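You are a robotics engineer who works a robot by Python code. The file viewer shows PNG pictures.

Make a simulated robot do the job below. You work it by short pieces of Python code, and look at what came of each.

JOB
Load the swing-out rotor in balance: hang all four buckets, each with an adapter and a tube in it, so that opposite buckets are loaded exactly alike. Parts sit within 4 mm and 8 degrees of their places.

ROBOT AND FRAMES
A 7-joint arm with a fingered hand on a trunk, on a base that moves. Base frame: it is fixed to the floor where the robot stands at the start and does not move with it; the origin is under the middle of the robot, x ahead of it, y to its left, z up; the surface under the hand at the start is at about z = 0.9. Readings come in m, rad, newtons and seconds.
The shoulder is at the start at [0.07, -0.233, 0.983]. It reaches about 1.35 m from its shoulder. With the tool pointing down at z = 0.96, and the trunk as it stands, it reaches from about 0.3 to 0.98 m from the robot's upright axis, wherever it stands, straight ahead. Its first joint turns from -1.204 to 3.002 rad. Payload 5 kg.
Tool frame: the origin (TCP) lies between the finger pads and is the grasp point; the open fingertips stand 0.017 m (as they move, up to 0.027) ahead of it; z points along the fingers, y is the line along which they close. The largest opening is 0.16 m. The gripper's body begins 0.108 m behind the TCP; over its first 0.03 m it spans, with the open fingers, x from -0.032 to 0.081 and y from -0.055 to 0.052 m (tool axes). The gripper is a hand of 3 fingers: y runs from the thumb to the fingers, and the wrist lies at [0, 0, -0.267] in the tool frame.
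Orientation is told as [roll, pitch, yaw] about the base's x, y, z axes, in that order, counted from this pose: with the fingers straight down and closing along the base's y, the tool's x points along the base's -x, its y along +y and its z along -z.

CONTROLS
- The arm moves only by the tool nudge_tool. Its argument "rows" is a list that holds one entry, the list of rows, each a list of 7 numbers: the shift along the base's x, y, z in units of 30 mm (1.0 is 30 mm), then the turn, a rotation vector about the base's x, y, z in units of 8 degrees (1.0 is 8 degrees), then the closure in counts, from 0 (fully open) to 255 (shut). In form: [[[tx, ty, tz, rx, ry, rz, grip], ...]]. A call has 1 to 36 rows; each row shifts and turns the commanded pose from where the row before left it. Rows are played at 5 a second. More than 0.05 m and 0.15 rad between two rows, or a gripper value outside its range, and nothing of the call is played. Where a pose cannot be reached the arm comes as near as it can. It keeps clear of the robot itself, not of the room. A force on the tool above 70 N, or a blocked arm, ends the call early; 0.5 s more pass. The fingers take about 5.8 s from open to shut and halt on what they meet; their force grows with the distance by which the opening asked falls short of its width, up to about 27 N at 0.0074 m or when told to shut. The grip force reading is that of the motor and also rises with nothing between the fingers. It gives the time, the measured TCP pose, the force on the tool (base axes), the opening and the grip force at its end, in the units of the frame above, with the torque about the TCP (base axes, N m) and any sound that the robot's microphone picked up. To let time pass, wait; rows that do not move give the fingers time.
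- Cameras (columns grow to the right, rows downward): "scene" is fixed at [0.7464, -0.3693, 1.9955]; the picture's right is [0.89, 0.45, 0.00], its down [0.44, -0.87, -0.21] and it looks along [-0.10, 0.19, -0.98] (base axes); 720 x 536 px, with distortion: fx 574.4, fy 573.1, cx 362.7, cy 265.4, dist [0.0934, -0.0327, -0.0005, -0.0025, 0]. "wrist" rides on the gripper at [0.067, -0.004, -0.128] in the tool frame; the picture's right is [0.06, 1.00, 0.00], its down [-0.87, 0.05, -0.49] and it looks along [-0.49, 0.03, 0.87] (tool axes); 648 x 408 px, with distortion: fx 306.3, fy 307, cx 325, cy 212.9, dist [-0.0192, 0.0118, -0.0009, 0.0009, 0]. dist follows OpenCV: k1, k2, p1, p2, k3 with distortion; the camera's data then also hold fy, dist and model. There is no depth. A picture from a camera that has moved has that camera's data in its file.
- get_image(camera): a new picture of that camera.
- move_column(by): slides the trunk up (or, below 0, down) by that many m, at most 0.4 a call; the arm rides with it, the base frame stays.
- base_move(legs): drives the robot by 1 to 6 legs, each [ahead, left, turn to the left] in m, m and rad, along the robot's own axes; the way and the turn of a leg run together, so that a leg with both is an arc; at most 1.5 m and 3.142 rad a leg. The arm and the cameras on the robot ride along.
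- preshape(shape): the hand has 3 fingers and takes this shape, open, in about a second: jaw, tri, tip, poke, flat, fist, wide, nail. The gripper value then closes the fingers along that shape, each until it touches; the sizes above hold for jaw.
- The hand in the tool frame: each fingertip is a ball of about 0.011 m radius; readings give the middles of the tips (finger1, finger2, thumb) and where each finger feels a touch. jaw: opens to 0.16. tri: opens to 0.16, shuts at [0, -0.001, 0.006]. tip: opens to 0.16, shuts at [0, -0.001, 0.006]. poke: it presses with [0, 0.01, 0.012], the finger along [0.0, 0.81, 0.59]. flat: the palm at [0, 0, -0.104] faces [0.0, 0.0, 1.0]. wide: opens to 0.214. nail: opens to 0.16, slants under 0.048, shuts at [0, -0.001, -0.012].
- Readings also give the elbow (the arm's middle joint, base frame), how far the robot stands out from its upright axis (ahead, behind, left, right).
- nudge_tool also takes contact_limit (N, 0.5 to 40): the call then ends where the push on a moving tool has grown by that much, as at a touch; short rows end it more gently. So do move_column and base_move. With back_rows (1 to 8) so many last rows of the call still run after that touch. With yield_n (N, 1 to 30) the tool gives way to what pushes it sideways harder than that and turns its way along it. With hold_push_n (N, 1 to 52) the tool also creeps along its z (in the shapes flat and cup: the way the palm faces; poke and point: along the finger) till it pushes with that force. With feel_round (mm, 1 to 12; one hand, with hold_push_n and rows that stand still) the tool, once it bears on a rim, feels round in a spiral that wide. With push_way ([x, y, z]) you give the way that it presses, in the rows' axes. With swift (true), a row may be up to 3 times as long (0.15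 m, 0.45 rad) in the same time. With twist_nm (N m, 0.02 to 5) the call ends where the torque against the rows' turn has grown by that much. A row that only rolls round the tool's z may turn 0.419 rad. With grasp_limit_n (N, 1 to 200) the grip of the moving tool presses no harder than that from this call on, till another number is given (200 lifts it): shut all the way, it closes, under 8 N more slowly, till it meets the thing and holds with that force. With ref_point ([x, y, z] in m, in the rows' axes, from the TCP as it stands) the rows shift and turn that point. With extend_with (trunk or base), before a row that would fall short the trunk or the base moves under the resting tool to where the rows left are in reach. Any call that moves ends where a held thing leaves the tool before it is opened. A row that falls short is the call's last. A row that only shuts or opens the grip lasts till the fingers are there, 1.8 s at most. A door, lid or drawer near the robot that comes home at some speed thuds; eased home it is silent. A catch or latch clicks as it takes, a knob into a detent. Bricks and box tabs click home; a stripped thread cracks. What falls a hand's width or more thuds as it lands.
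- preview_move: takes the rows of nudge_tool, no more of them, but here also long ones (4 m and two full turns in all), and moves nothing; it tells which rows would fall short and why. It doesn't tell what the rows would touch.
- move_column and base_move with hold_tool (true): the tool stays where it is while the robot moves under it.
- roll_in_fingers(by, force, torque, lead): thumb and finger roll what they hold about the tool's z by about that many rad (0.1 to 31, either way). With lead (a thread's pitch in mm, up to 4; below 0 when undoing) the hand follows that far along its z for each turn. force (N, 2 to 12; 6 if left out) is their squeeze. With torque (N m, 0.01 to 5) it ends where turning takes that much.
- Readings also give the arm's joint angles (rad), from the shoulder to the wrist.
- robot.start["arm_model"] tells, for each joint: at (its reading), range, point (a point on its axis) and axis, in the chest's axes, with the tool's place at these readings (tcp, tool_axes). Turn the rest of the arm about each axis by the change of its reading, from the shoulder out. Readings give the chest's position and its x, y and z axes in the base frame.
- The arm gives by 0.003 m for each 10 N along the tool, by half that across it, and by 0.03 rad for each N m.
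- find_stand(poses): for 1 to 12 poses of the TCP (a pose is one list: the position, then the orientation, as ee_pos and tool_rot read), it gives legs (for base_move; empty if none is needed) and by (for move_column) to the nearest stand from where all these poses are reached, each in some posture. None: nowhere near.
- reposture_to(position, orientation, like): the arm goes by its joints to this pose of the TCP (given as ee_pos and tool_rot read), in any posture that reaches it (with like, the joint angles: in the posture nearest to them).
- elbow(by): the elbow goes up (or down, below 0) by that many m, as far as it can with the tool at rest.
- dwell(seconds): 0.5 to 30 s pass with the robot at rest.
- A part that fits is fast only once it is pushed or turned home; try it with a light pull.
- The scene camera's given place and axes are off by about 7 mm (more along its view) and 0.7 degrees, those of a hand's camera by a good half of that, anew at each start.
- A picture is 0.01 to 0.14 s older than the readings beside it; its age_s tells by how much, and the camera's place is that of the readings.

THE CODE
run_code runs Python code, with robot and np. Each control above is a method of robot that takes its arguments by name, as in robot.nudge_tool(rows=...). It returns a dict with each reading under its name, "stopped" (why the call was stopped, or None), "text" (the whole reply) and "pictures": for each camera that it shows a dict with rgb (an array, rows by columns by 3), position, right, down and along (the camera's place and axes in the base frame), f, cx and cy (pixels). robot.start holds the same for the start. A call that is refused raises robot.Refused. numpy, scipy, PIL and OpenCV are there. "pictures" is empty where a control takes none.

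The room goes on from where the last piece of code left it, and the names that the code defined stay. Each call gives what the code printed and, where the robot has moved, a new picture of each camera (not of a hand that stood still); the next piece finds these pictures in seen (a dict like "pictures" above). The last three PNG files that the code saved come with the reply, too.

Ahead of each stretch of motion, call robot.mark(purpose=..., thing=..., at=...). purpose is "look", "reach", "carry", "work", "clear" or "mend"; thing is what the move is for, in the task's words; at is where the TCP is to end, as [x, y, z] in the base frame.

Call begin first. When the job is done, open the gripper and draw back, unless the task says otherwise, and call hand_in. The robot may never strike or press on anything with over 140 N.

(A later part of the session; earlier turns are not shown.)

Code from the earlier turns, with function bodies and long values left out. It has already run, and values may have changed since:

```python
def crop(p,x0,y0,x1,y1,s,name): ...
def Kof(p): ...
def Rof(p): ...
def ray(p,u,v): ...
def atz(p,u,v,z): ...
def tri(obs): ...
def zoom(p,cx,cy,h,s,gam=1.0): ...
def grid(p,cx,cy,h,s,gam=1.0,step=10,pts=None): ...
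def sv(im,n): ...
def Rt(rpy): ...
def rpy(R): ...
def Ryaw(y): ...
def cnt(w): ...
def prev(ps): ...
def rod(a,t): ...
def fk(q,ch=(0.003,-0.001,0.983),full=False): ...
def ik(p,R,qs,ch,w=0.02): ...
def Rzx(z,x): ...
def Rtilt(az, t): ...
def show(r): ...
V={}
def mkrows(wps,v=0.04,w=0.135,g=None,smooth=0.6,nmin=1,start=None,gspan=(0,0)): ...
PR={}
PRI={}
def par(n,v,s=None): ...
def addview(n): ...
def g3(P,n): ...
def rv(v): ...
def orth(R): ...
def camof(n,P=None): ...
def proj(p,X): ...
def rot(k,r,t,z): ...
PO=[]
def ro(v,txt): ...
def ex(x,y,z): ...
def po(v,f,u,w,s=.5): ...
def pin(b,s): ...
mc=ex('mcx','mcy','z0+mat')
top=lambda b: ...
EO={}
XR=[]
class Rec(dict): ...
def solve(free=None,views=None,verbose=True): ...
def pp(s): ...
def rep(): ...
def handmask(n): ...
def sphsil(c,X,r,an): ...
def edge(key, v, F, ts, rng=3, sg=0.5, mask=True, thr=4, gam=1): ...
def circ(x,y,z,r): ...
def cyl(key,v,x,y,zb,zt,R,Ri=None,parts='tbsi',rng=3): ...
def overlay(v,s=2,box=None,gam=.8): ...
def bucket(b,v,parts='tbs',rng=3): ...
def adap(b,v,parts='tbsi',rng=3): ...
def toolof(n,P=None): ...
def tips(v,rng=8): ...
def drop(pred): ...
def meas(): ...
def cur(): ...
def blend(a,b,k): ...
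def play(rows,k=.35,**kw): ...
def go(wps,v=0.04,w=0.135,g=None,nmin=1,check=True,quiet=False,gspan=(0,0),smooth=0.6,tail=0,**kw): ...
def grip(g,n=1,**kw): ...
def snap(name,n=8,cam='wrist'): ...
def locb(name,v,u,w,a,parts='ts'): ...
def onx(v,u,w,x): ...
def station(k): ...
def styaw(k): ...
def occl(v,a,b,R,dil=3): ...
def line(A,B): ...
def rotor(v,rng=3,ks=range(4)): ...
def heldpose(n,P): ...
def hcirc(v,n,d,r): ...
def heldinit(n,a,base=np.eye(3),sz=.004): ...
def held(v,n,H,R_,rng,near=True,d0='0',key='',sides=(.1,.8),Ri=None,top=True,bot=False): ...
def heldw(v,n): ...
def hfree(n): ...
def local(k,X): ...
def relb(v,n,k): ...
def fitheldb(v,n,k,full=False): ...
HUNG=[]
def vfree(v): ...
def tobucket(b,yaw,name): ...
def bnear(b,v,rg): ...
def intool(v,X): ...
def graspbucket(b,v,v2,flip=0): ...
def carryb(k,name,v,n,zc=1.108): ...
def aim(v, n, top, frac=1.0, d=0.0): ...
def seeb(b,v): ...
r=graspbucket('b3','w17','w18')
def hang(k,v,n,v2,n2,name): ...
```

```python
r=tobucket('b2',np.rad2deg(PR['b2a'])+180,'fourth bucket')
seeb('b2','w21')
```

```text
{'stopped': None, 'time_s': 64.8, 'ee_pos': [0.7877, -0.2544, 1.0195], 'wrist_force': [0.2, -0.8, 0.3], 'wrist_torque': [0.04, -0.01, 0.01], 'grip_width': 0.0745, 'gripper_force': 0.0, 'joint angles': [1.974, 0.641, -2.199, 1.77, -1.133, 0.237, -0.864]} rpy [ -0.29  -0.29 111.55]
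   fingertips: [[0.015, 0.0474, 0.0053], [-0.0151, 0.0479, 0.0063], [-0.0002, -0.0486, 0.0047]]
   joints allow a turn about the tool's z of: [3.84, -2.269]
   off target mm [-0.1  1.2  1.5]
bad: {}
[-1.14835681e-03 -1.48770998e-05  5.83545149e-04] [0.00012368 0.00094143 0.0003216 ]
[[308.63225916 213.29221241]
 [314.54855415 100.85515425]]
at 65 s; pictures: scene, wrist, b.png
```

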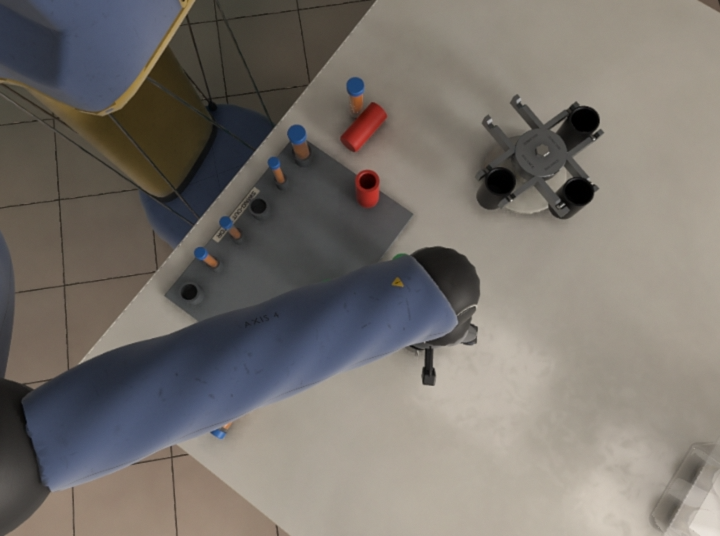

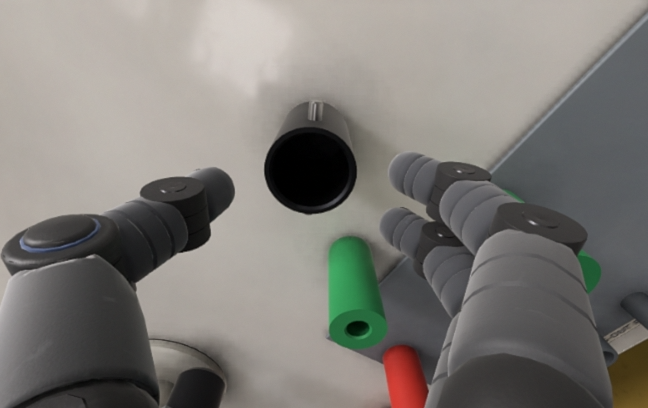

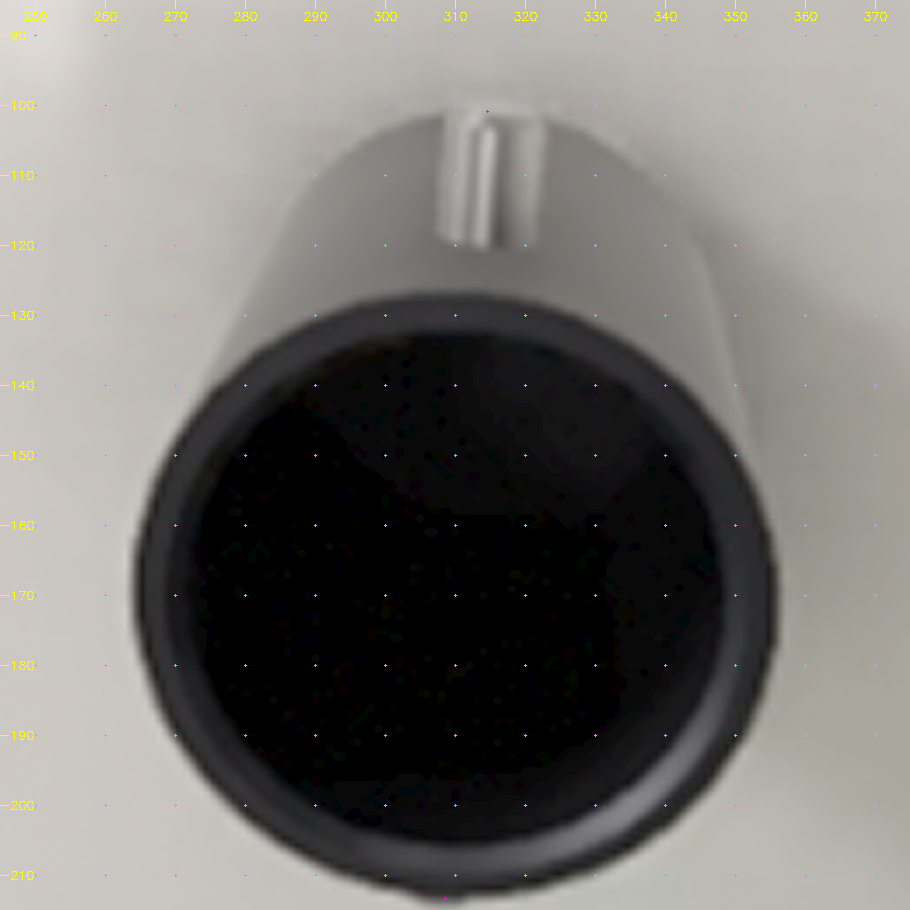

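```python
po('w21',pin('b2',1),315.4,101,.7);solve(free=['b2a'])
r=graspbucket('b2','w21','w22',180)
assert .043<r['grip_width']<.049
a,Q=carryb(3,'fourth bucket','w23','h11',1.126);sv(overlay('w23'),'a.png');rep()
```

```text
bad: {}
delta [ 0.0029 -0.0004 -0.038 ]
{'stopped': None, 'time_s': 65.9, 'ee_pos': [0.7911, -0.2559, 0.9815], 'wrist_force': [-0.1, -0.4, 0.3], 'wrist_torque': [0.02, -0.01, -0.03], 'grip_width': 0.0745, 'gripper_force': 0.1, 'joint angles': [1.89, 0.648, -2.157, 1.742, -1.145, 0.18, -0.873]} rpy [-6.000e-02 -1.700e-01  1.107e+02]
   fingertips: [[0.015, 0.0474, 0.0053], [-0.0151, 0.0479, 0.0063], [-0.0002, -0.0486, 0.0047]]
   joints allow a turn about the tool's z of: [3.84, -2.269]
   off target mm [ 0.5 -0.3  1. ]
bad: {}
rim in tool [-0.0015  0.0012 -0.0038] 20
{'stopped': None, 'time_s': 67.8, 'ee_pos': [0.7911, -0.2556, 0.9806], 'wrist_force': [0.6, 0.1, -0.8], 'wrist_torque': [-0.02, -0.01, 0.02], 'grip_width': 0.0457, 'gripper_force': 15.1, 'joint angles': [1.89, 0.648, -2.157, 1.744, -1.145, 0.18, -0.873]} rpy [-6.000e-02 -1.700e-01  1.107e+02]
   mean force: [-0.09, -0.03, 0.25]
   fingertips: [[0.0147, 0.0333, 0.0055], [-0.0153, 0.0345, 0.0061], [-0.0008, -0.0338, 0.004]]
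   touch: [[0.011, 0.0248, 0.0061], [-0.0127, 0.0253, 0.0059], [-0.0018, -0.0245, 0.0046]]
   joints allow a turn about the tool's z of: [3.84, -2.269]
{'stopped': None, 'time_s': 72.5, 'ee_pos': [0.7449, 0.1711, 1.1025], 'wrist_force': [0.3, -0.9, -1.3], 'wrist_torque': [0.01, -0.04, 0.0], 'grip_width': 0.0457, 'gripper_force': 14.6, 'joint angles': [2.087, -0.016, -2.126, 1.606, -0.986, 0.49, -2.632]} rpy [   0.      0.29 -116.02]
   fingertips: [[0.0147, 0.0333, 0.0055], [-0.0153, 0.0345, 0.0061], [0.0003, -0.0339, 0.0046]]
   touch: [[0.0111, 0.025, 0.0057], [-0.0128, 0.0261, 0.0061], [-0.0014, -0.0255, 0.0044]]
   joints allow a turn about the tool's z of: [5.76, -0.698]
   off target mm [-1.6 -2.2  0.5]
bad: {}
bad: {}
h11x=-1.8(0.3) h11y=1.6(0.3) h11z=-4.2(0.9) h11u=0.7(3.0) h11v=9.7(2.7)
viewcorr [ 0.6 -0.1 -1.2] [ 0.2 -0.1 -1.8]
rad,lat,z mm: pin [-1.4  3.4 85.5] foot [-1.4  2.5 23.1]
wt0=6.5(0.4) wt1=1.1(0.5) wt2=-2.4(0.9) wr0=0.3(0.1) wr1=0.3(0.1) wr2=-0.1(0.1) st0=1.3(2.3) st1=6.5(2.3) st2=5.9(2.0) sr0=-0.7(0.1) sr1=-0.7(0.1) sr2=-0.8(0.1)
z0=904.0(1.0) cx=832.8(0.4) cy=131.1(0.4) th=244.0(0.1) ti=28.2(0.1) to=38.2(0.1) re=112.9(0.2) rs=95.0(0.2) nw=8.6(0.0) sw=4.4(0.1) zt=1013.7(1.0) zb=989.9(1.0) zs=1002.0(1.0) hubR=45.0(0.1) hubz=1015.8(1.0)
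bH=80.4(0.3) bR=26.6(0.1) bRi=22.5(0.0) pd=18.0(0.5) pL=36.8(0.2) aH=91.5(0.4) aR=21.5(0.1) gRi=8.3(0.1) rRi=14.5(0.3)
b1x=740.9(0.4) b1y=-58.6(0.4) b1a=-20.7(0.6) b2x=788.3(0.5) b2y=-255.6(0.5) b2a=-69.5(0.6) b3x=898.3(0.5) b3y=-188.3(0.4) b3a=75.6(0.8) b4x=891.0(0.6) b4y=-318.5(0.6) b4a=75.2(0.6) g1x=707.3(0.4) g1y=-161.7(0.5) g2x=615.6(0.6) g2y=-264.2(0.7) r1x=580.9(0.6) r1y=-53.5(0.7)
at 72 s; pictures: scene, wrist, a.png
```

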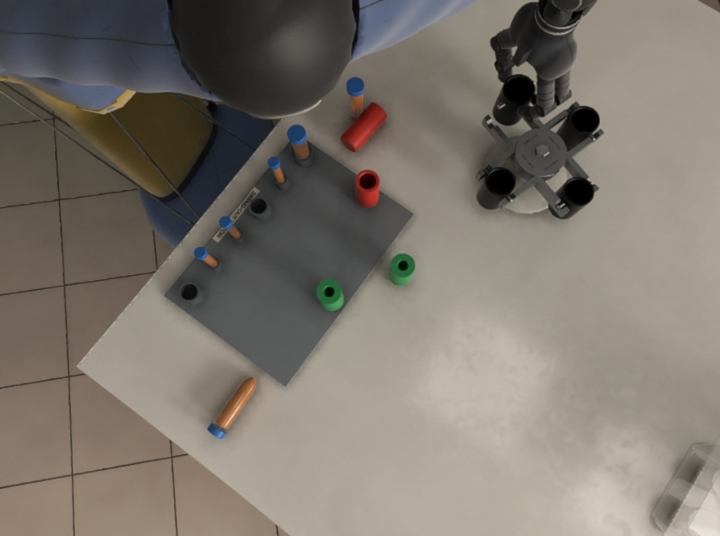

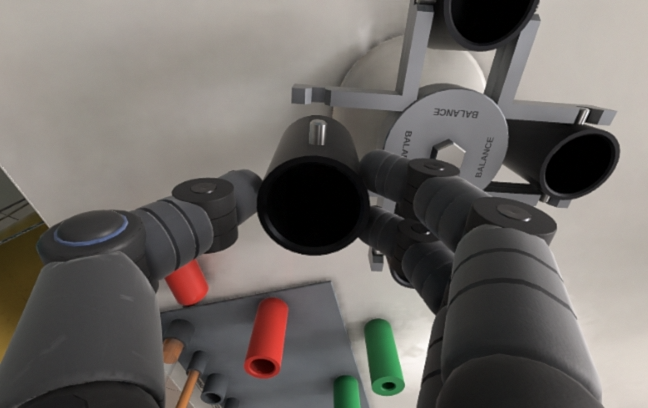

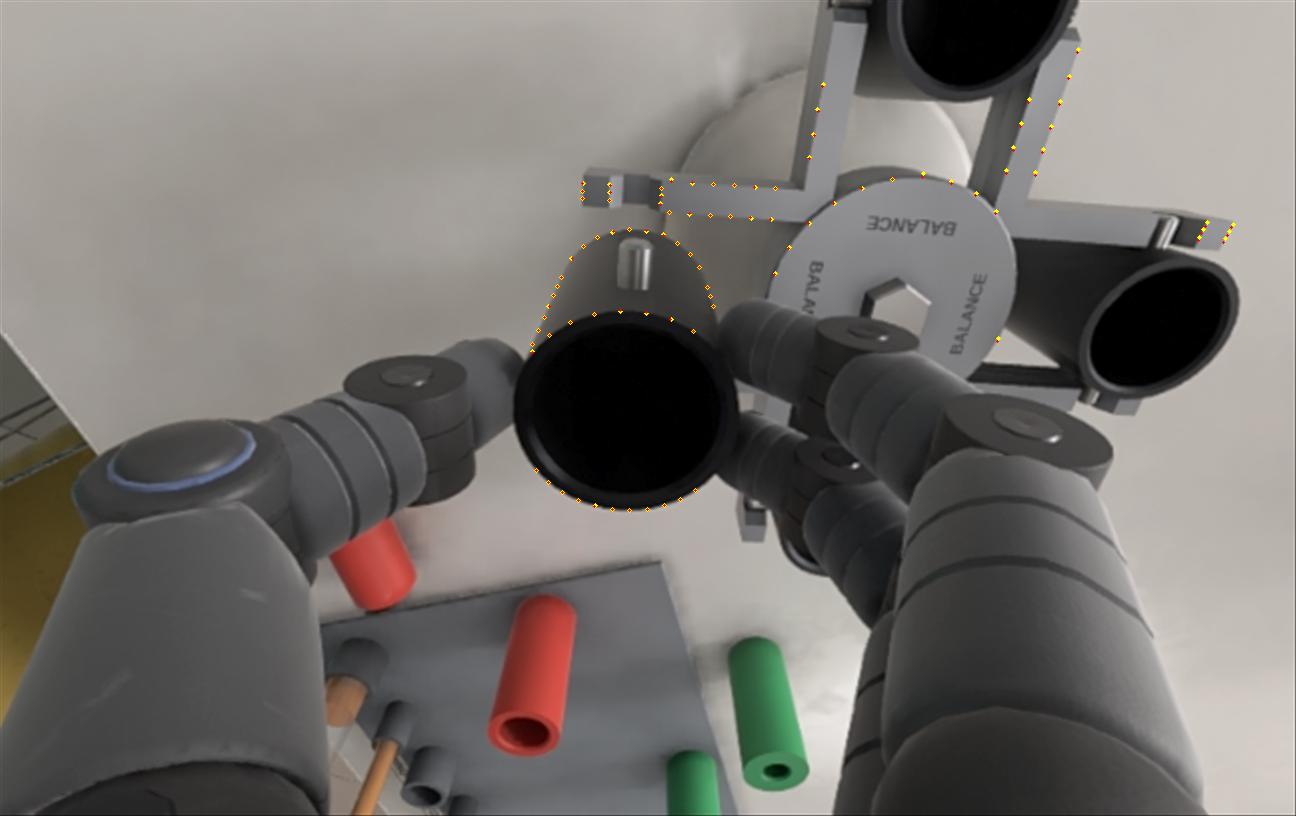

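```python
def hang(k,v,n,v2,n2,name,bias=0):
    A=station(k)+bias;pd=PR['pd']
    r=go([aim(v,n,A+[0,0,.079],1,pd),aim(v,n,A+[0,0,.0025],1,pd)],v=.005,contact_limit=3.5,tail=2)
    snap(v2);a,Q=fitheldb(v2,n2,k);e=local(k,a+Q[:,2]*pd);sv(zoom(V[v2],340,170,110,5,.7),'a.png')
    assert e[2]<.0078 and abs(e[0])<.0015
    p0=cur()[0];robot.mark(purpose='clear',thing=name,at=[float(p0[0]),float(p0[1]),1.065])
    r=grip(cnt(.0545));drop(lambda q:q[1]==v2)
    snap(v2);fitheldb(v2,n2,k);HUNG.append(k)
hang(3,'w23','h11','w24','h12','fourth bucket',-.0005*cur()[1][:,0])
```

```text
{'stopped': "stopped in row 20: the force on the tool changed by as much as was asked; the commanded pose now lies on the row's line, as far along as the tool got", 'time_s': 76.9, 'ee_pos': [0.7475, 0.1757, 1.0206], 'wrist_force': [0.2, 1.4, 0.0], 'wrist_torque': [-0.04, -0.01, -0.01], 'grip_width': 0.0458, 'gripper_force': 16.0, 'joint angles': [1.99, -0.049, -2.173, 1.578, -0.951, 0.412, -2.63]} rpy [   0.     -0.29 -116.02]
   mean force: [-0.45, 0.83, -0.42]
   fingertips: [[0.0152, 0.0317, 0.0052], [-0.0153, 0.0345, 0.0061], [0.0003, -0.0339, 0.0046]]
   touch: [[0.0116, 0.0255, 0.006], [-0.0134, 0.0265, 0.0058], [-0.0022, -0.0251, 0.0044]]
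   joints allow a turn about the tool's z of: [5.76, -0.524]
   stopped in row 20: the force on the tool changed by as much as was asked; the commanded pose now lies on the row's line, as far along as the tool got
   off target mm [ 1.4 -0.1  1.5]
bad: {('h12s-1', 'w24'): 1.1}
bad: {('h12s-1', 'w24'): 1.1}
h12x=-1.8(0.4) h12y=1.6(0.2) h12z=-4.3(0.9) h12u=2.8(8.9) h12v=-3.3(14.5)
viewcorr [-0.2 -0.4 -0.4] [0.1 0.7 0.1]
rad,lat,z mm: pin [-0.7 -0.   5.4] foot [ -0.6   0.4 -57. ]
{'stopped': None, 'time_s': 77.9, 'ee_pos': [0.7474, 0.1754, 1.0205], 'wrist_force': [0.6, 0.8, 0.1], 'wrist_torque': [0.01, 0.02, -0.01], 'grip_width': 0.0524, 'gripper_force': 0.0, 'joint angles': [1.988, -0.049, -2.173, 1.578, -0.951, 0.41, -2.628]} rpy [   0.     -0.29 -116.02]
   mean force: [0.0, 0.38, 0.58]
   fingertips: [[0.0157, 0.0364, 0.0065], [-0.0147, 0.0377, 0.0061], [0.0004, -0.0376, 0.0046]]
   joints allow a turn about the tool's z of: [5.76, -0.524]
bad: {}
bad: {}
h12x=-1.3(0.2) h12y=1.6(0.1) h12z=-4.8(0.5) h12u=-1.5(7.3) h12v=4.9(10.3)
viewcorr [-0.2 -0.4 -0.3] [-0.   0.4  0.3]
rad,lat,z mm: pin [-0.8 -0.2  5.8] foot [ -0.9  -0.3 -56.6]
at 78 s; pictures: scene, wrist, a.png
```

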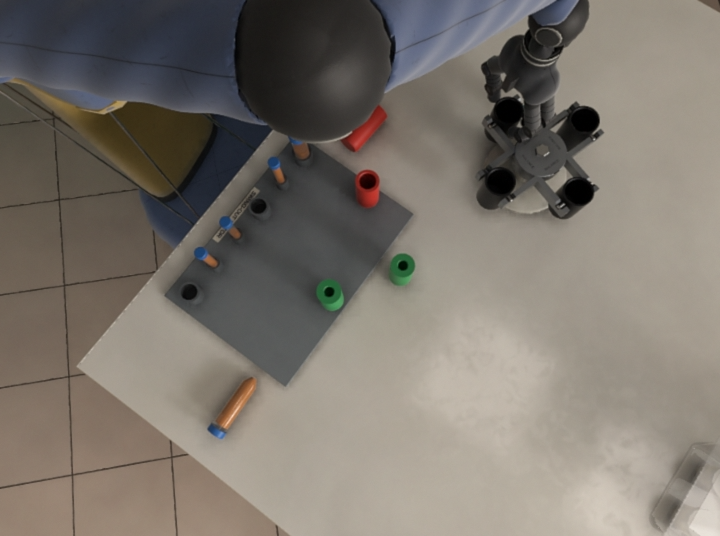

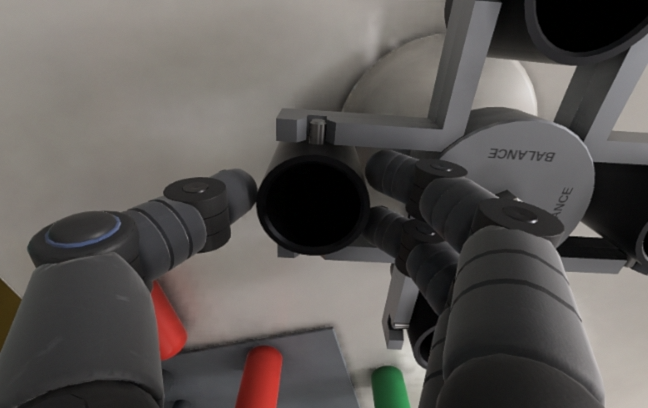

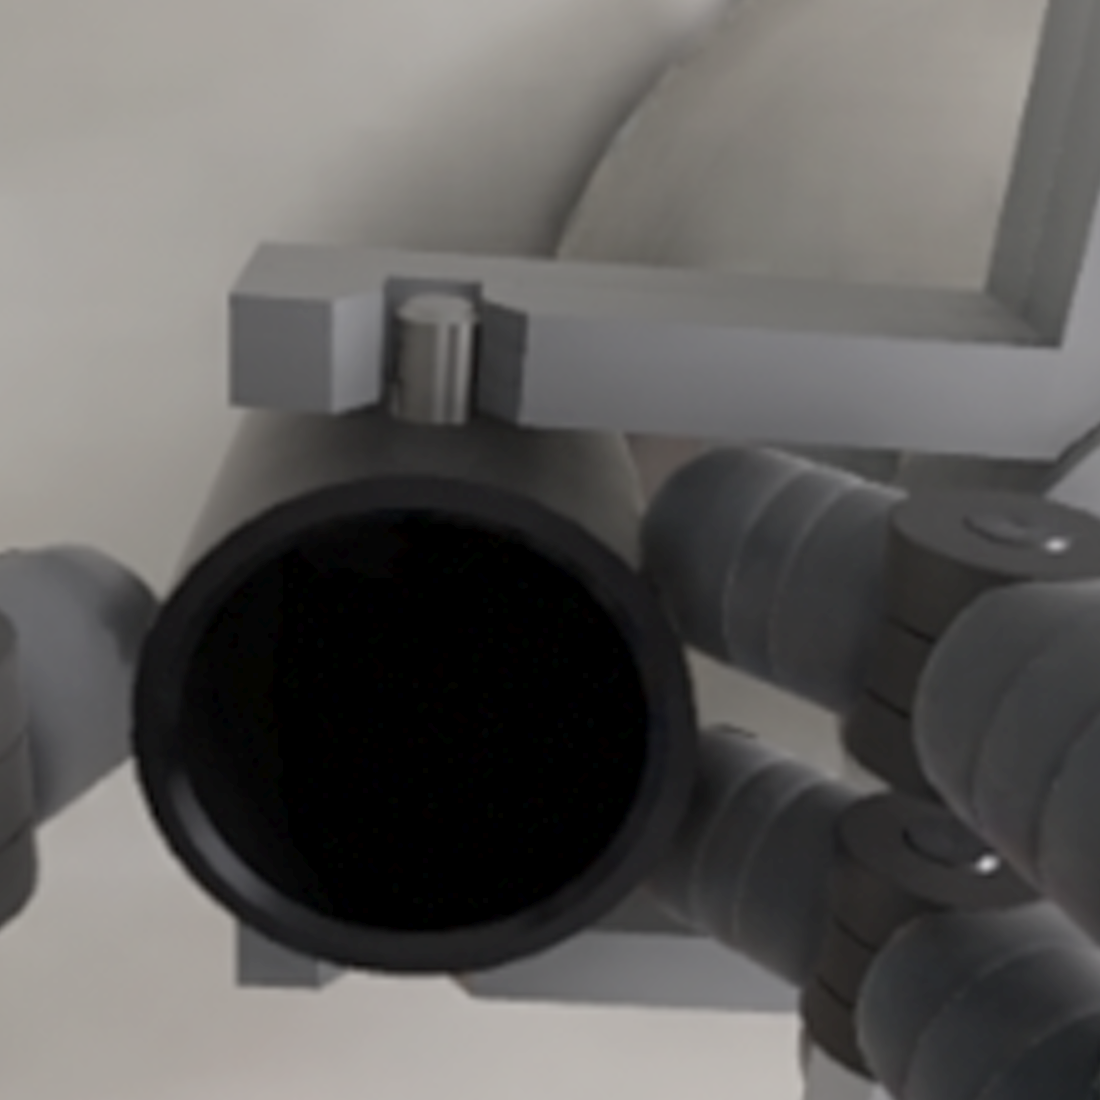

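```python
for k,(v,n) in enumerate([('w11','h5'),('w16','h8'),('w20','h10'),('w24','h12')]):
    a,Q=heldw(v,n);print(k,a.round(4));par(f'k{k}x',a[0],.001);par(f'k{k}y',a[1],.001)
par('kz',1.0255,.003)
p0=cur()[0];robot.mark(purpose='reach',thing='standing red adapter',at=[PR['r1x'],PR['r1y'],.994])
r=go([((p0[0],p0[1],1.065),None),((.70,.11,1.10),Ryaw(200))],v=.035,w=.145,g=cnt(.068),gspan=(.25,0))
snap('w25');crop(V['w25'],0,0,648,408,2,'a.png');sv(grid(V['w25'],280,320,90,6),'b.png')
```

```text
0 [0.7915 0.0455 1.0259]
1 [0.9184 0.0891 1.0256]
2 [0.8747 0.2156 1.0257]
3 [0.7482 0.1726 1.0257]
{'stopped': None, 'time_s': 80.2, 'ee_pos': [0.7004, 0.1096, 1.1002], 'wrist_force': [0.1, 0.0, -0.4], 'wrist_torque': [0.01, -0.02, 0.0], 'grip_width': 0.0679, 'gripper_force': 0.1, 'joint angles': [2.032, 0.14, -2.007, 1.784, -1.117, 0.365, -1.857]} rpy [-6.0000e-02  0.0000e+00 -1.6031e+02]
   fingertips: [[0.015, 0.0436, 0.0057], [-0.0153, 0.0437, 0.0063], [-0.0002, -0.0458, 0.0051]]
   joints allow a turn about the tool's z of: [4.887, -1.222]
   off target mm [ 0.4 -0.4  0.2]
at 80 s; pictures: scene, wrist, a.png, b.png
```

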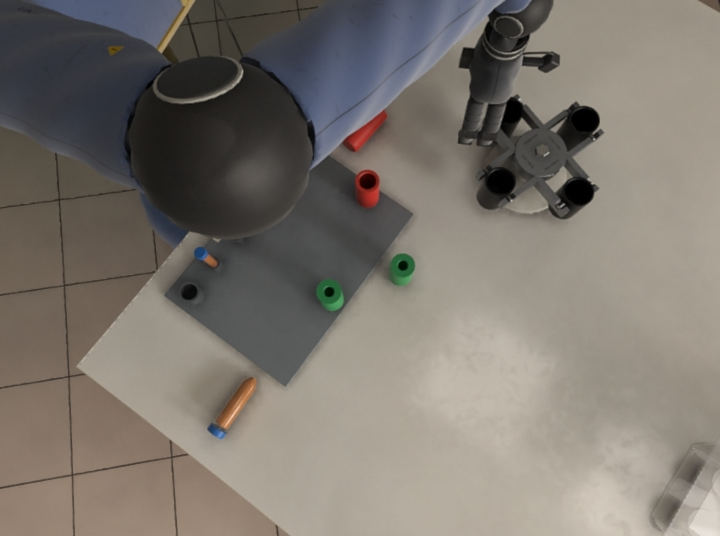

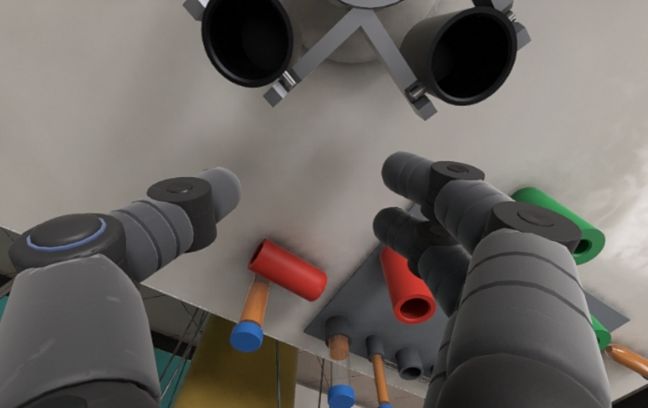

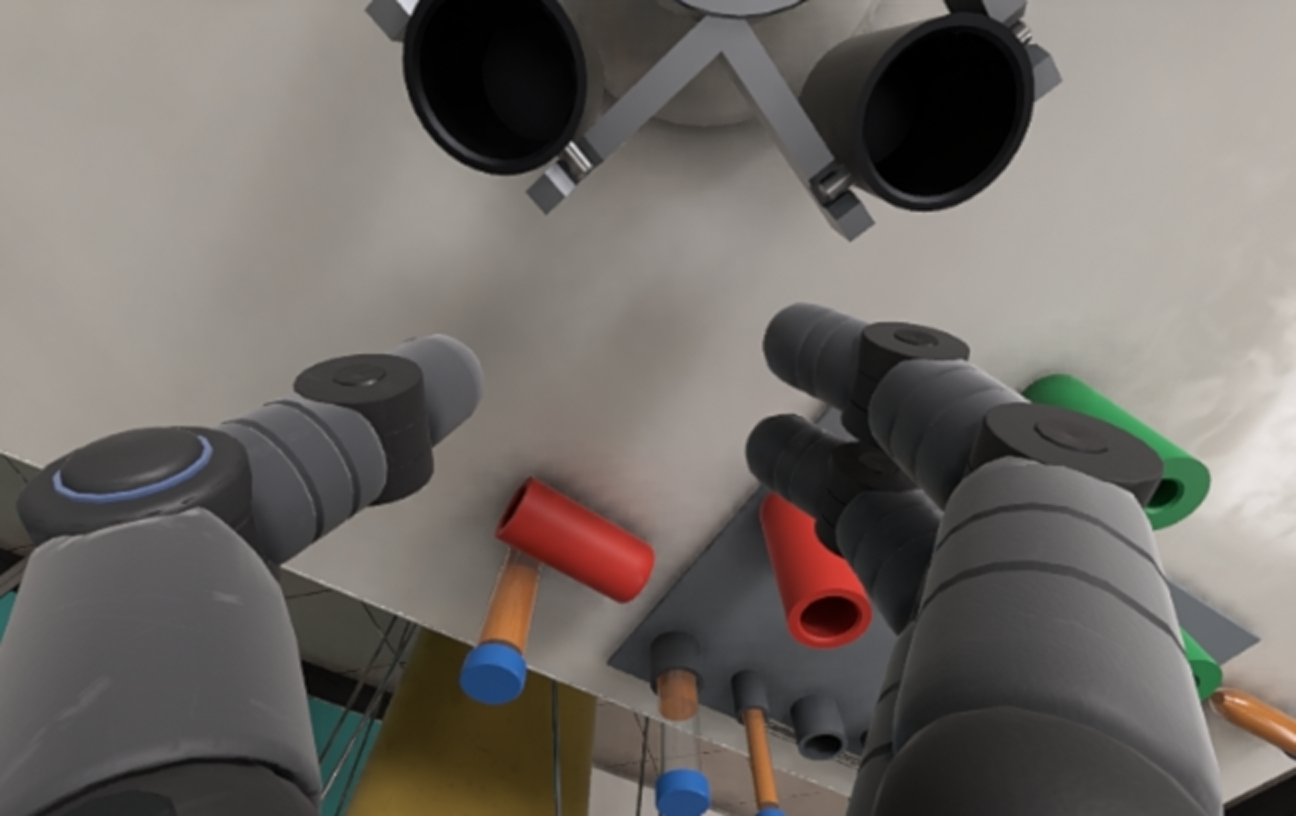

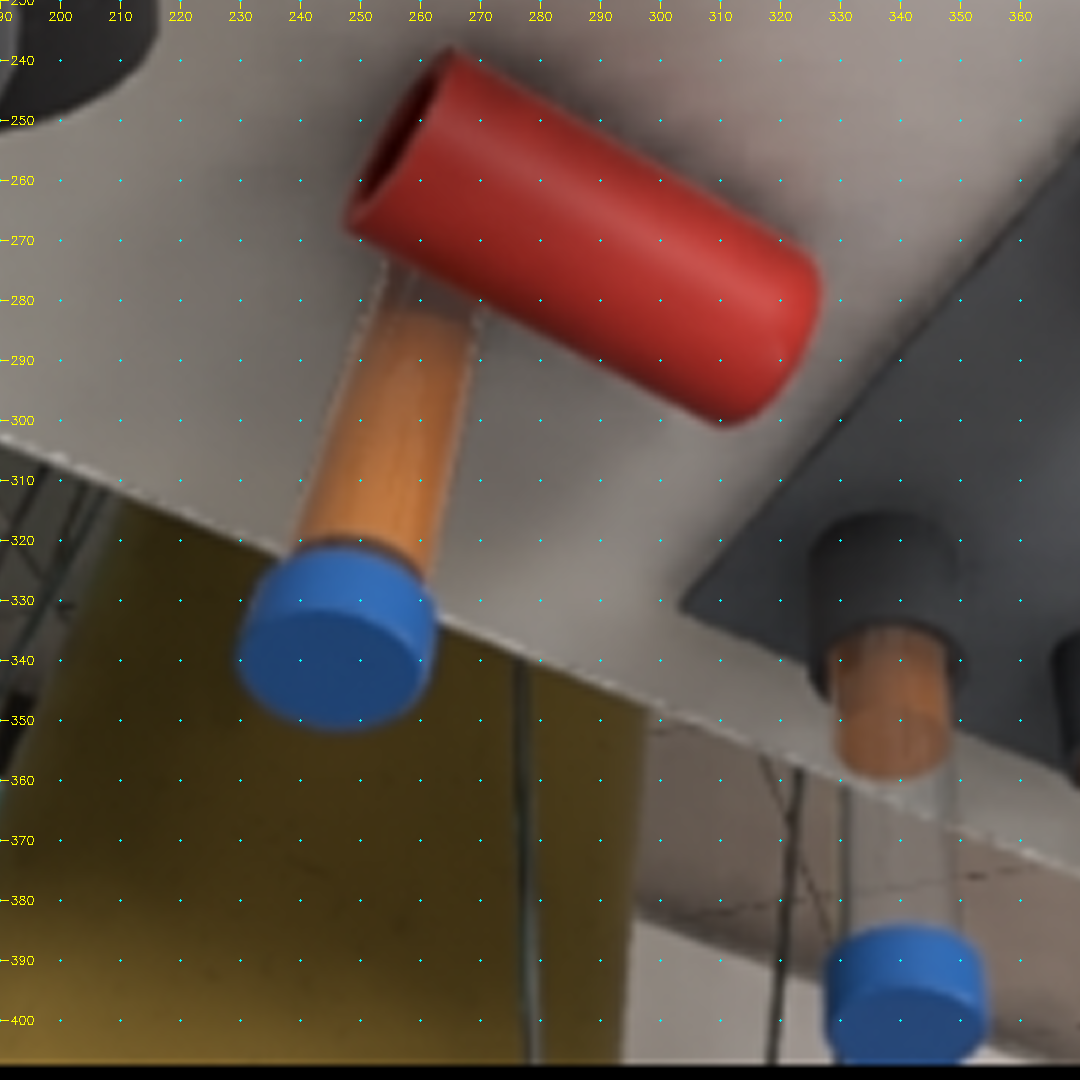

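```python
def hung(k,v,rg,near=True):
    cyl(f'k{k}',v,f'k{k}x',f'k{k}y','kz-bH','kz','bR',None,'t',rg)
    if near:
        d=camof(v)['position'][:2]-[PR[f'k{k}x'],PR[f'k{k}y']];a=np.arctan2(d[1],d[0]);edge(f'k{k}n',v,circ(f'k{k}x',f'k{k}y','kz','bR'),a+np.linspace(-1,1,10),min(rg,2),thr=2)
def K(k): return np.array([PR[f'k{k}x'],PR[f'k{k}y'],PR['kz']])
LOAD={}
def rotorview(v,full=False,rgs=(4,1.5),skip=()):
    if 'mask' not in V[v]: V[v]['mask']=handmask(v)
    for j,L in LOAD.items():
        for (z1,z2,R_) in L: occl(v,K(j)+[0,0,z1],K(j)+[0,0,z2],R_)
    m0=V[v]['mask'].copy()
    for j in range(4): occl(v,K(j),K(j)+[0,0,-.012],.027)
    m1=V[v]['mask'].copy()
    for rg in rgs:
        V[v]['mask']=m0
        for j in range(4):
            if j not in skip and (K(j)-camof(v)['position'])@camof(v)['along']>.05: hung(j,v,rg)
        V[v]['mask']=m1;rotor(v,rg);solve(free=vfree(v),views=[v],verbose=rg<2)
    if full: solve(verbose=False)
    print('viewcorr',(g3(PR,v+'_t')*1e3).round(1),(g3(PR,v+'_r')*1e3).round(1))
rotorview('w25')
for n,o in {'Ta':[('s0',355,84.7),('w25',245.7,341.7)],'Tb':[('s0',296.3,132.8),('w25',341.5,403)]}.items():
    X,e=tri([(camof(v),u,w) for v,u,w in o]);print(n,X,e)
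    for s,x in zip('xyz',X): par(n+s,x,.02)
par('cR',.0175,.003);par('cH',.012,.003)
def cap(n,v,rg,R_='cR',H='cH'):
    cyl(n,v,n+'x',n+'y',f'{n}z-{H}',n+'z',R_,None,'tb',rg)
# lying cylinder: n x,y = open end centre, n a = azimuth toward foot
def lcirc(n,d,r):
    def F(P,t):
        a=P[n+'a'];e=P[n+'e'];ax=np.array([np.cos(a)*np.cos(e),np.sin(a)*np.cos(e),np.sin(e)]);s=np.array([-np.sin(a),np.cos(a),0]);u=np.cross(ax,s)
        return np.array([P[n+'x'],P[n+'y'],P[n+'z']])+ax*eval(d,{},P)+eval(r,{},P)*(np.outer(np.cos(t),s)+np.outer(np.sin(t),u))
    return F
def lying(n,v,d0,d1,r,rg,key='',ends=(0,1),sides=(.08,.9)):
    c=camof(v)['position'];F=lcirc(n,d0,'1');o=lcirc(n,d0,'0')(PR,np.zeros(1))[0];s,u=F(PR,np.array([0,np.pi/2]))-o;ax=np.cross(s,u);q=c-o
    an=np.arctan2(q@u,q@s);h=np.arccos(eval(r,{},PR)/np.hypot(q@u,q@s));L=eval(d1,{},PR)-eval(d0,{},PR)
    if sides:
      for sg in(-1,1):
        A=lcirc(n,d0,r);B=lcirc(n,d1,r);t0=np.array([an+sg*h]);edge(n+key+'s%d'%sg,v,lambda P,t,A=A,B=B,t0=t0:A(P,t0)*(1-t[:,None])+B(P,t0)*t[:,None],np.linspace(*sides,10),rg)
    for e in ends:
        vis=(q@ax<0) if e==0 else (q@ax>L)
        edge(n+key+'e%d'%e,v,lcirc(n,[d0,d1][e],r),np.linspace(an+h+.3,an+2*np.pi-h-.3,10) if vis else np.linspace(an-h+.3,an+h-.3,10),rg,.5 if e==0 else .9)
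a=atz(camof('w25'),256.5,253,.9255);b=atz(camof('w25'),318,286.5,.9255);print(a,b)
for s,x in zip('xyz',a): par('r2'+s,x,.02)
par('r2a',np.arctan2(*(b-a)[1::-1]),.2);par('r2e',0,.003)
for rg in (4,2,1.5):
    for v in('s0','w25'): cap('Ta',v,rg);cap('Tb',v,rg);lying('r2',v,'0','aH','aR',rg)
    adap('r1','w25','ti',rg);solve(verbose=False)
pp('Tax Tay Taz Tbx Tby Tbz cR cH r2x r2y r2z r2a r1x r1y k0x k0y k3x k3y kz z0')
R1=np.array([PR['r1x'],PR['r1y']])
r=go([((*(R1+[.012,.016]),1.06),Ryaw(212)),((*R1,1.028),Ryaw(213))],v=.035,w=.145)
snap('w26')
for rg in (7,3,1.5): adap('r1','w26','ts',rg);solve(free=vfree('w26'),views=['w26'],verbose=rg<2)
print(g3(PR,'w26_t'));sv(overlay('w26'),'a.png')
```

```text
bad: {('k3n', 'w25'): 1.4, ('R3ti', 'w25'): 1.2}
viewcorr [0.2 0.5 0.1] [ 2.4  0.7 -1.1]
Ta [0.47788159 0.09620563 1.01530151] [array([-0. , -0.4]), array([ 0.7, -0.3])]
Tb [ 0.42974377 -0.03848326  1.02408123] [array([-0.2, -0.9]), array([ 1.1, -0.8])]
[0.52242834 0.11677028 0.9255    ] [0.50237707 0.0258578  0.9255    ]
Tax=478.3(0.7) Tay=95.3(0.7) Taz=1015.3(1.2) Tbx=430.0(0.8) Tby=-39.0(0.8) Tbz=1022.8(1.3) cR=16.5(0.2) cH=11.7(0.6) r2x=519.0(0.7) r2y=114.3(0.7) r2z=920.4(1.3) r2a=-102.5(0.4) r1x=580.9(0.5) r1y=-53.3(0.6) k0x=791.8(0.3) k0y=45.8(0.3) k3x=748.1(0.4) k3y=171.8(0.4) kz=1026.0(1.0) z0=903.4(0.9)
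{'stopped': None, 'time_s': 82.1, 'ee_pos': [0.5807, -0.0536, 1.0287], 'wrist_force': [0.8, 0.0, 1.2], 'wrist_torque': [-0.03, 0.05, 0.01], 'grip_width': 0.0679, 'gripper_force': 0.0, 'joint angles': [2.023, 0.408, -2.115, 2.21, -1.047, 0.129, -1.993]} rpy [-1.7000e-01  1.1000e-01 -1.4714e+02]
   fingertips: [[0.015, 0.0436, 0.0057], [-0.0153, 0.0437, 0.0063], [-0.0002, -0.0458, 0.0051]]
   joints allow a turn about the tool's z of: [5.061, -1.047]
   off target mm [-0.2 -0.3  0.7]
bad: {}
[ 0.00032034 -0.00029439 -0.00272096]
at 82 s; pictures: scene, wrist, a.png
```

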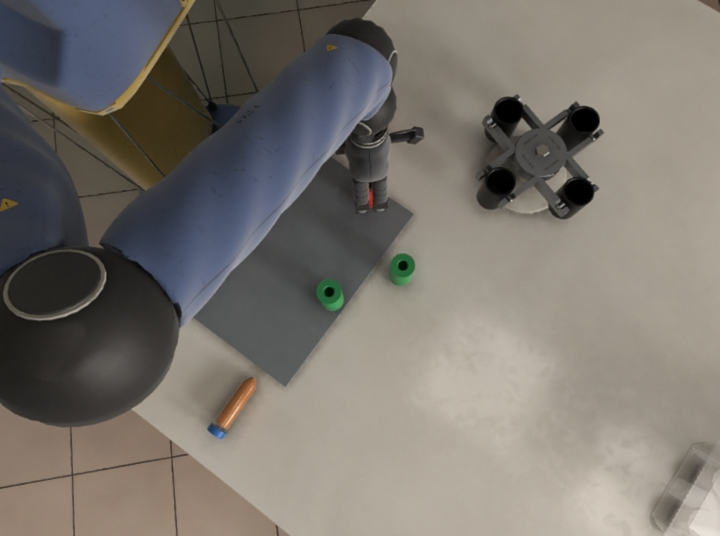

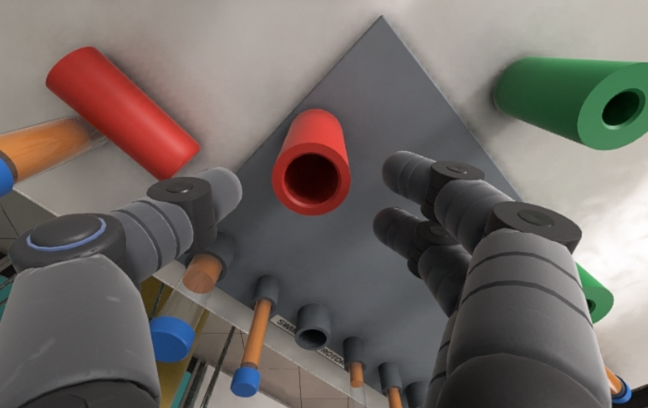

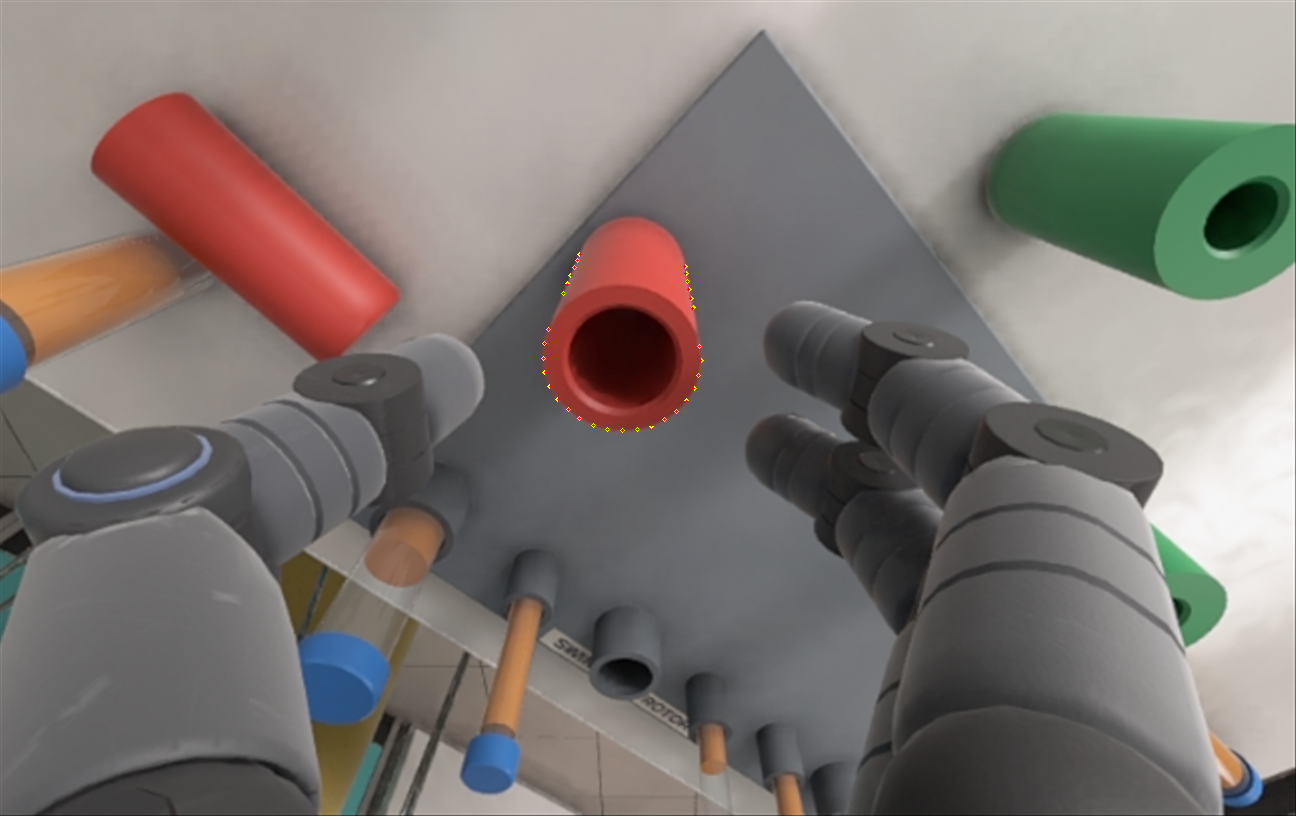

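```python
PRI['mat']=(.002,.003);par('zT',.9,.004);par('aL',.093,.004)
mc2=ex('mcx','mcy','zT+mat');PO[:]=[(o[0],mc2,*o[2:]) if o[1] is mc else o for o in PO];mc=mc2
po('w26',mc,381.5,14.5,.8);po('w23',mc,330.7,280.7,.8)
XR.append(lambda P:np.array([(P['r2z']-P['zT']-P['aR'])/.0003]))
for rg in (3,1.5):
    adap('r1','w26','tbs',rg);adap('g1','w26','tbs',rg);cap('Tb','w26',rg);adap('r1','w23','tbs',rg);adap('g1','w23','tbs',rg);adap('g1','w21','tbs',rg)
    for v in('s0','w25','w26'): lying('r2',v,'0','aL','aR',rg)
    solve(verbose=False)
pp('zT z0 mat aH aL aR Tax Tay Taz Tbx Tby Tbz cR cH r2x r2y r2z r2a r1x r1y kz');print(g3(PR,'w26_t'))
def atop(b): return np.array([PR[b+'x'],PR[b+'y'],PR['z0']+PR['aH']+(0 if b=='g1' else PR['mat'])])
def graspad(b,v,v2):
    o,R=toolof(v);tgt=atop(b)+[0,0,-.0025]-R@[-.0003,.001,0];Rg=Ryaw(np.rad2deg(rpy(R)[2]));print('delta',(tgt-o).round(4))
    r=go([(cur()[0]+tgt-o,Rg)],v=.014)
    snap(v2)
    for rg in (7,3,1.5): adap(b,v2,'ts',rg);solve(free=vfree(v2),views=[v2],verbose=rg<2)
    e=intool(v2,atop(b));n=len(EO.get((b+'t',v2),[0,0,[]])[2]);print('top in tool',e.round(4),n)
    assert n>=17 and np.linalg.norm(e[:2])<.004
    return grip(255,grasp_limit_n=12)
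r=graspad('r1','w26','w27')
```

```text
zT=898.0(1.0) z0=903.7(0.9) mat=8.0(0.3) aH=91.6(0.3) aL=94.4(0.3) aR=21.6(0.0) Tax=478.3(0.7) Tay=95.1(0.6) Taz=1015.2(1.0) Tbx=430.1(0.7) Tby=-39.3(0.7) Tbz=1023.1(1.1) cR=16.5(0.1) cH=11.8(0.5) r2x=518.9(0.6) r2y=114.5(0.6) r2z=919.7(1.0) r2a=-102.4(0.2) r1x=580.9(0.4) r1y=-53.6(0.5) kz=1026.2(1.0)
[ 5.54040939e-04 -7.03249849e-05 -1.73123821e-04]
delta [-0.0003  0.0017 -0.0272]
{'stopped': None, 'time_s': 83.0, 'ee_pos': [0.5785, -0.0507, 1.0007], 'wrist_force': [-0.9, 0.2, -0.1], 'wrist_torque': [0.0, 0.01, 0.0], 'grip_width': 0.0679, 'gripper_force': 0.1, 'joint angles': [1.983, 0.387, -2.131, 2.197, -1.045, 0.087, -1.991]} rpy [ 2.9000e-01 -1.1000e-01 -1.4708e+02]
   fingertips: [[0.015, 0.0436, 0.0057], [-0.0153, 0.0437, 0.0063], [-0.0002, -0.0458, 0.0051]]
   joints allow a turn about the tool's z of: [5.061, -1.047]
   off target mm [-2.1  1.  -0.3]
bad: {}
top in tool [ 0.0003  0.0018 -0.0018] 20
{'stopped': None, 'time_s': 85.1, 'ee_pos': [0.5783, -0.0509, 1.001], 'wrist_force': [-0.5, -0.2, -0.5], 'wrist_torque': [0.02, 0.0, 0.01], 'grip_width': 0.0358, 'gripper_force': 11.5, 'joint angles': [1.983, 0.389, -2.131, 2.197, -1.044, 0.087, -1.991]} rpy [ 2.9000e-01 -1.1000e-01 -1.4708e+02]
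   mean force: [0.15, 0.03, 0.0]
   fingertips: [[0.0153, 0.0274, 0.0061], [-0.0152, 0.0274, 0.006], [-0.0005, -0.0275, 0.0049]]
   touch: [[0.0106, 0.022, 0.0063], [-0.0119, 0.0192, 0.0057], [0.0023, -0.0189, 0.0039]]
   joints allow a turn about the tool's z of: [5.061, -1.047]
at 85 s; pictures: scene, wrist
```

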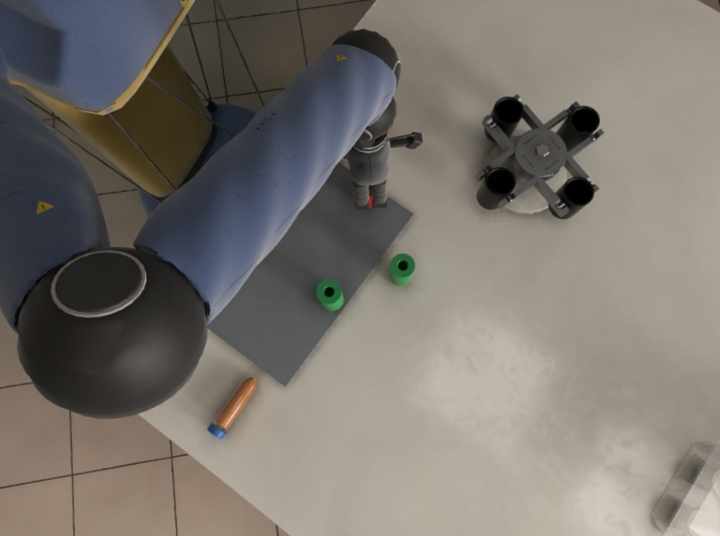

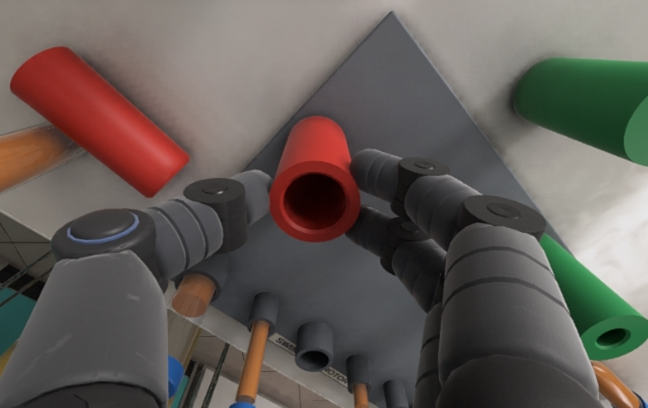

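```python
def carry(k,name,Rend,zend,zc,zfin,zup=None,v=.035):
    A=K(k)-Rend@[0,.001,0];p0=cur()[0];d=A-p0;d[2]=0;d/=np.linalg.norm(d);zup=zup or zc-.05
    robot.mark(purpose='carry',thing=name,at=[float(A[0]),float(A[1]),zfin])
    return go([((p0[0],p0[1],zup),None),((*(p0+d*.06)[:2],zc-.003),blend(cur(),(A,Rend),.12)[1]),((*(A-d*.02)[:2],zc+.002),Rend),((A[0],A[1],zend),Rend)],v=v,w=.145)
def heldA(v,n,rg,bot=True):
    held(v,n,'aH','aR',rg,top=False,bot=bot,sides=(.15,.92))
    o,R=toolof(v);a,Q=heldpose(n,PR);c=Q.T@(R.T@(camof(v)['position']-o)-a);an=np.arctan2(c[1],c[0])
    edge(n+'t',v,hcirc(v,n,'0','aR'),an+np.linspace(1.3,2*np.pi-1.3,26),rg,mask=False)
def fitA(v,n,k,init=(0,.001,-.002)):
    snap(v);heldinit(n,init)
    for rg in (5,2.5,1.5): heldA(v,n,rg);solve(free=hfree(n),views=[v],verbose=rg<2)
    a,Q=heldw(v,n);occl(v,a,a+Q[:,2]*.094,.0218);rotorview(v,True);pp(' '.join(hfree(n)))
    a,Q=heldw(v,n);print('top',((a-K(k))*1e3).round(1),'foot',((a+Q[:,2]*.095-K(k))*1e3).round(1));sv(overlay(v),'a.png')
r=carry(2,'standing red adapter',Ryaw(200),1.128,1.142,1.047)
fitA('w28','h13',2)
```

```text
{'stopped': None, 'time_s': 89.0, 'ee_pos': [0.8728, 0.2173, 1.1296], 'wrist_force': [-0.6, 0.0, -0.3], 'wrist_torque': [-0.02, 0.02, -0.03], 'grip_width': 0.0358, 'gripper_force': 12.7, 'joint angles': [1.988, -0.175, -2.142, 1.108, -1.164, 0.642, -2.199]} rpy [ 1.1000e-01 -6.0000e-02 -1.5968e+02]
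   fingertips: [[0.0153, 0.0274, 0.0061], [-0.0152, 0.0274, 0.006], [-0.0005, -0.0275, 0.0049]]
   touch: [[0.0097, 0.0228, 0.0061], [-0.0126, 0.0203, 0.0062], [0.0019, -0.0186, 0.0046]]
   joints allow a turn about the tool's z of: [5.236, -1.222]
   off target mm [-1.5  0.7  1.6]
bad: {}
bad: {('k1n', 'w28'): 1.3, ('k3n', 'w28'): 2.6, ('R1ti', 'w28'): 1.4, ('R1to', 'w28'): 1.2}
viewcorr [-0.5 -0.4  0. ] [0.6 3.1 2. ]
h13x=0.3(0.3) h13y=2.3(0.3) h13z=-2.9(0.9) h13u=13.5(2.3) h13v=5.9(2.6)
top [ -1.   -1.6 106.7] foot [-1.  -0.6 11.7]
at 89 s; pictures: scene, wrist, a.png
```

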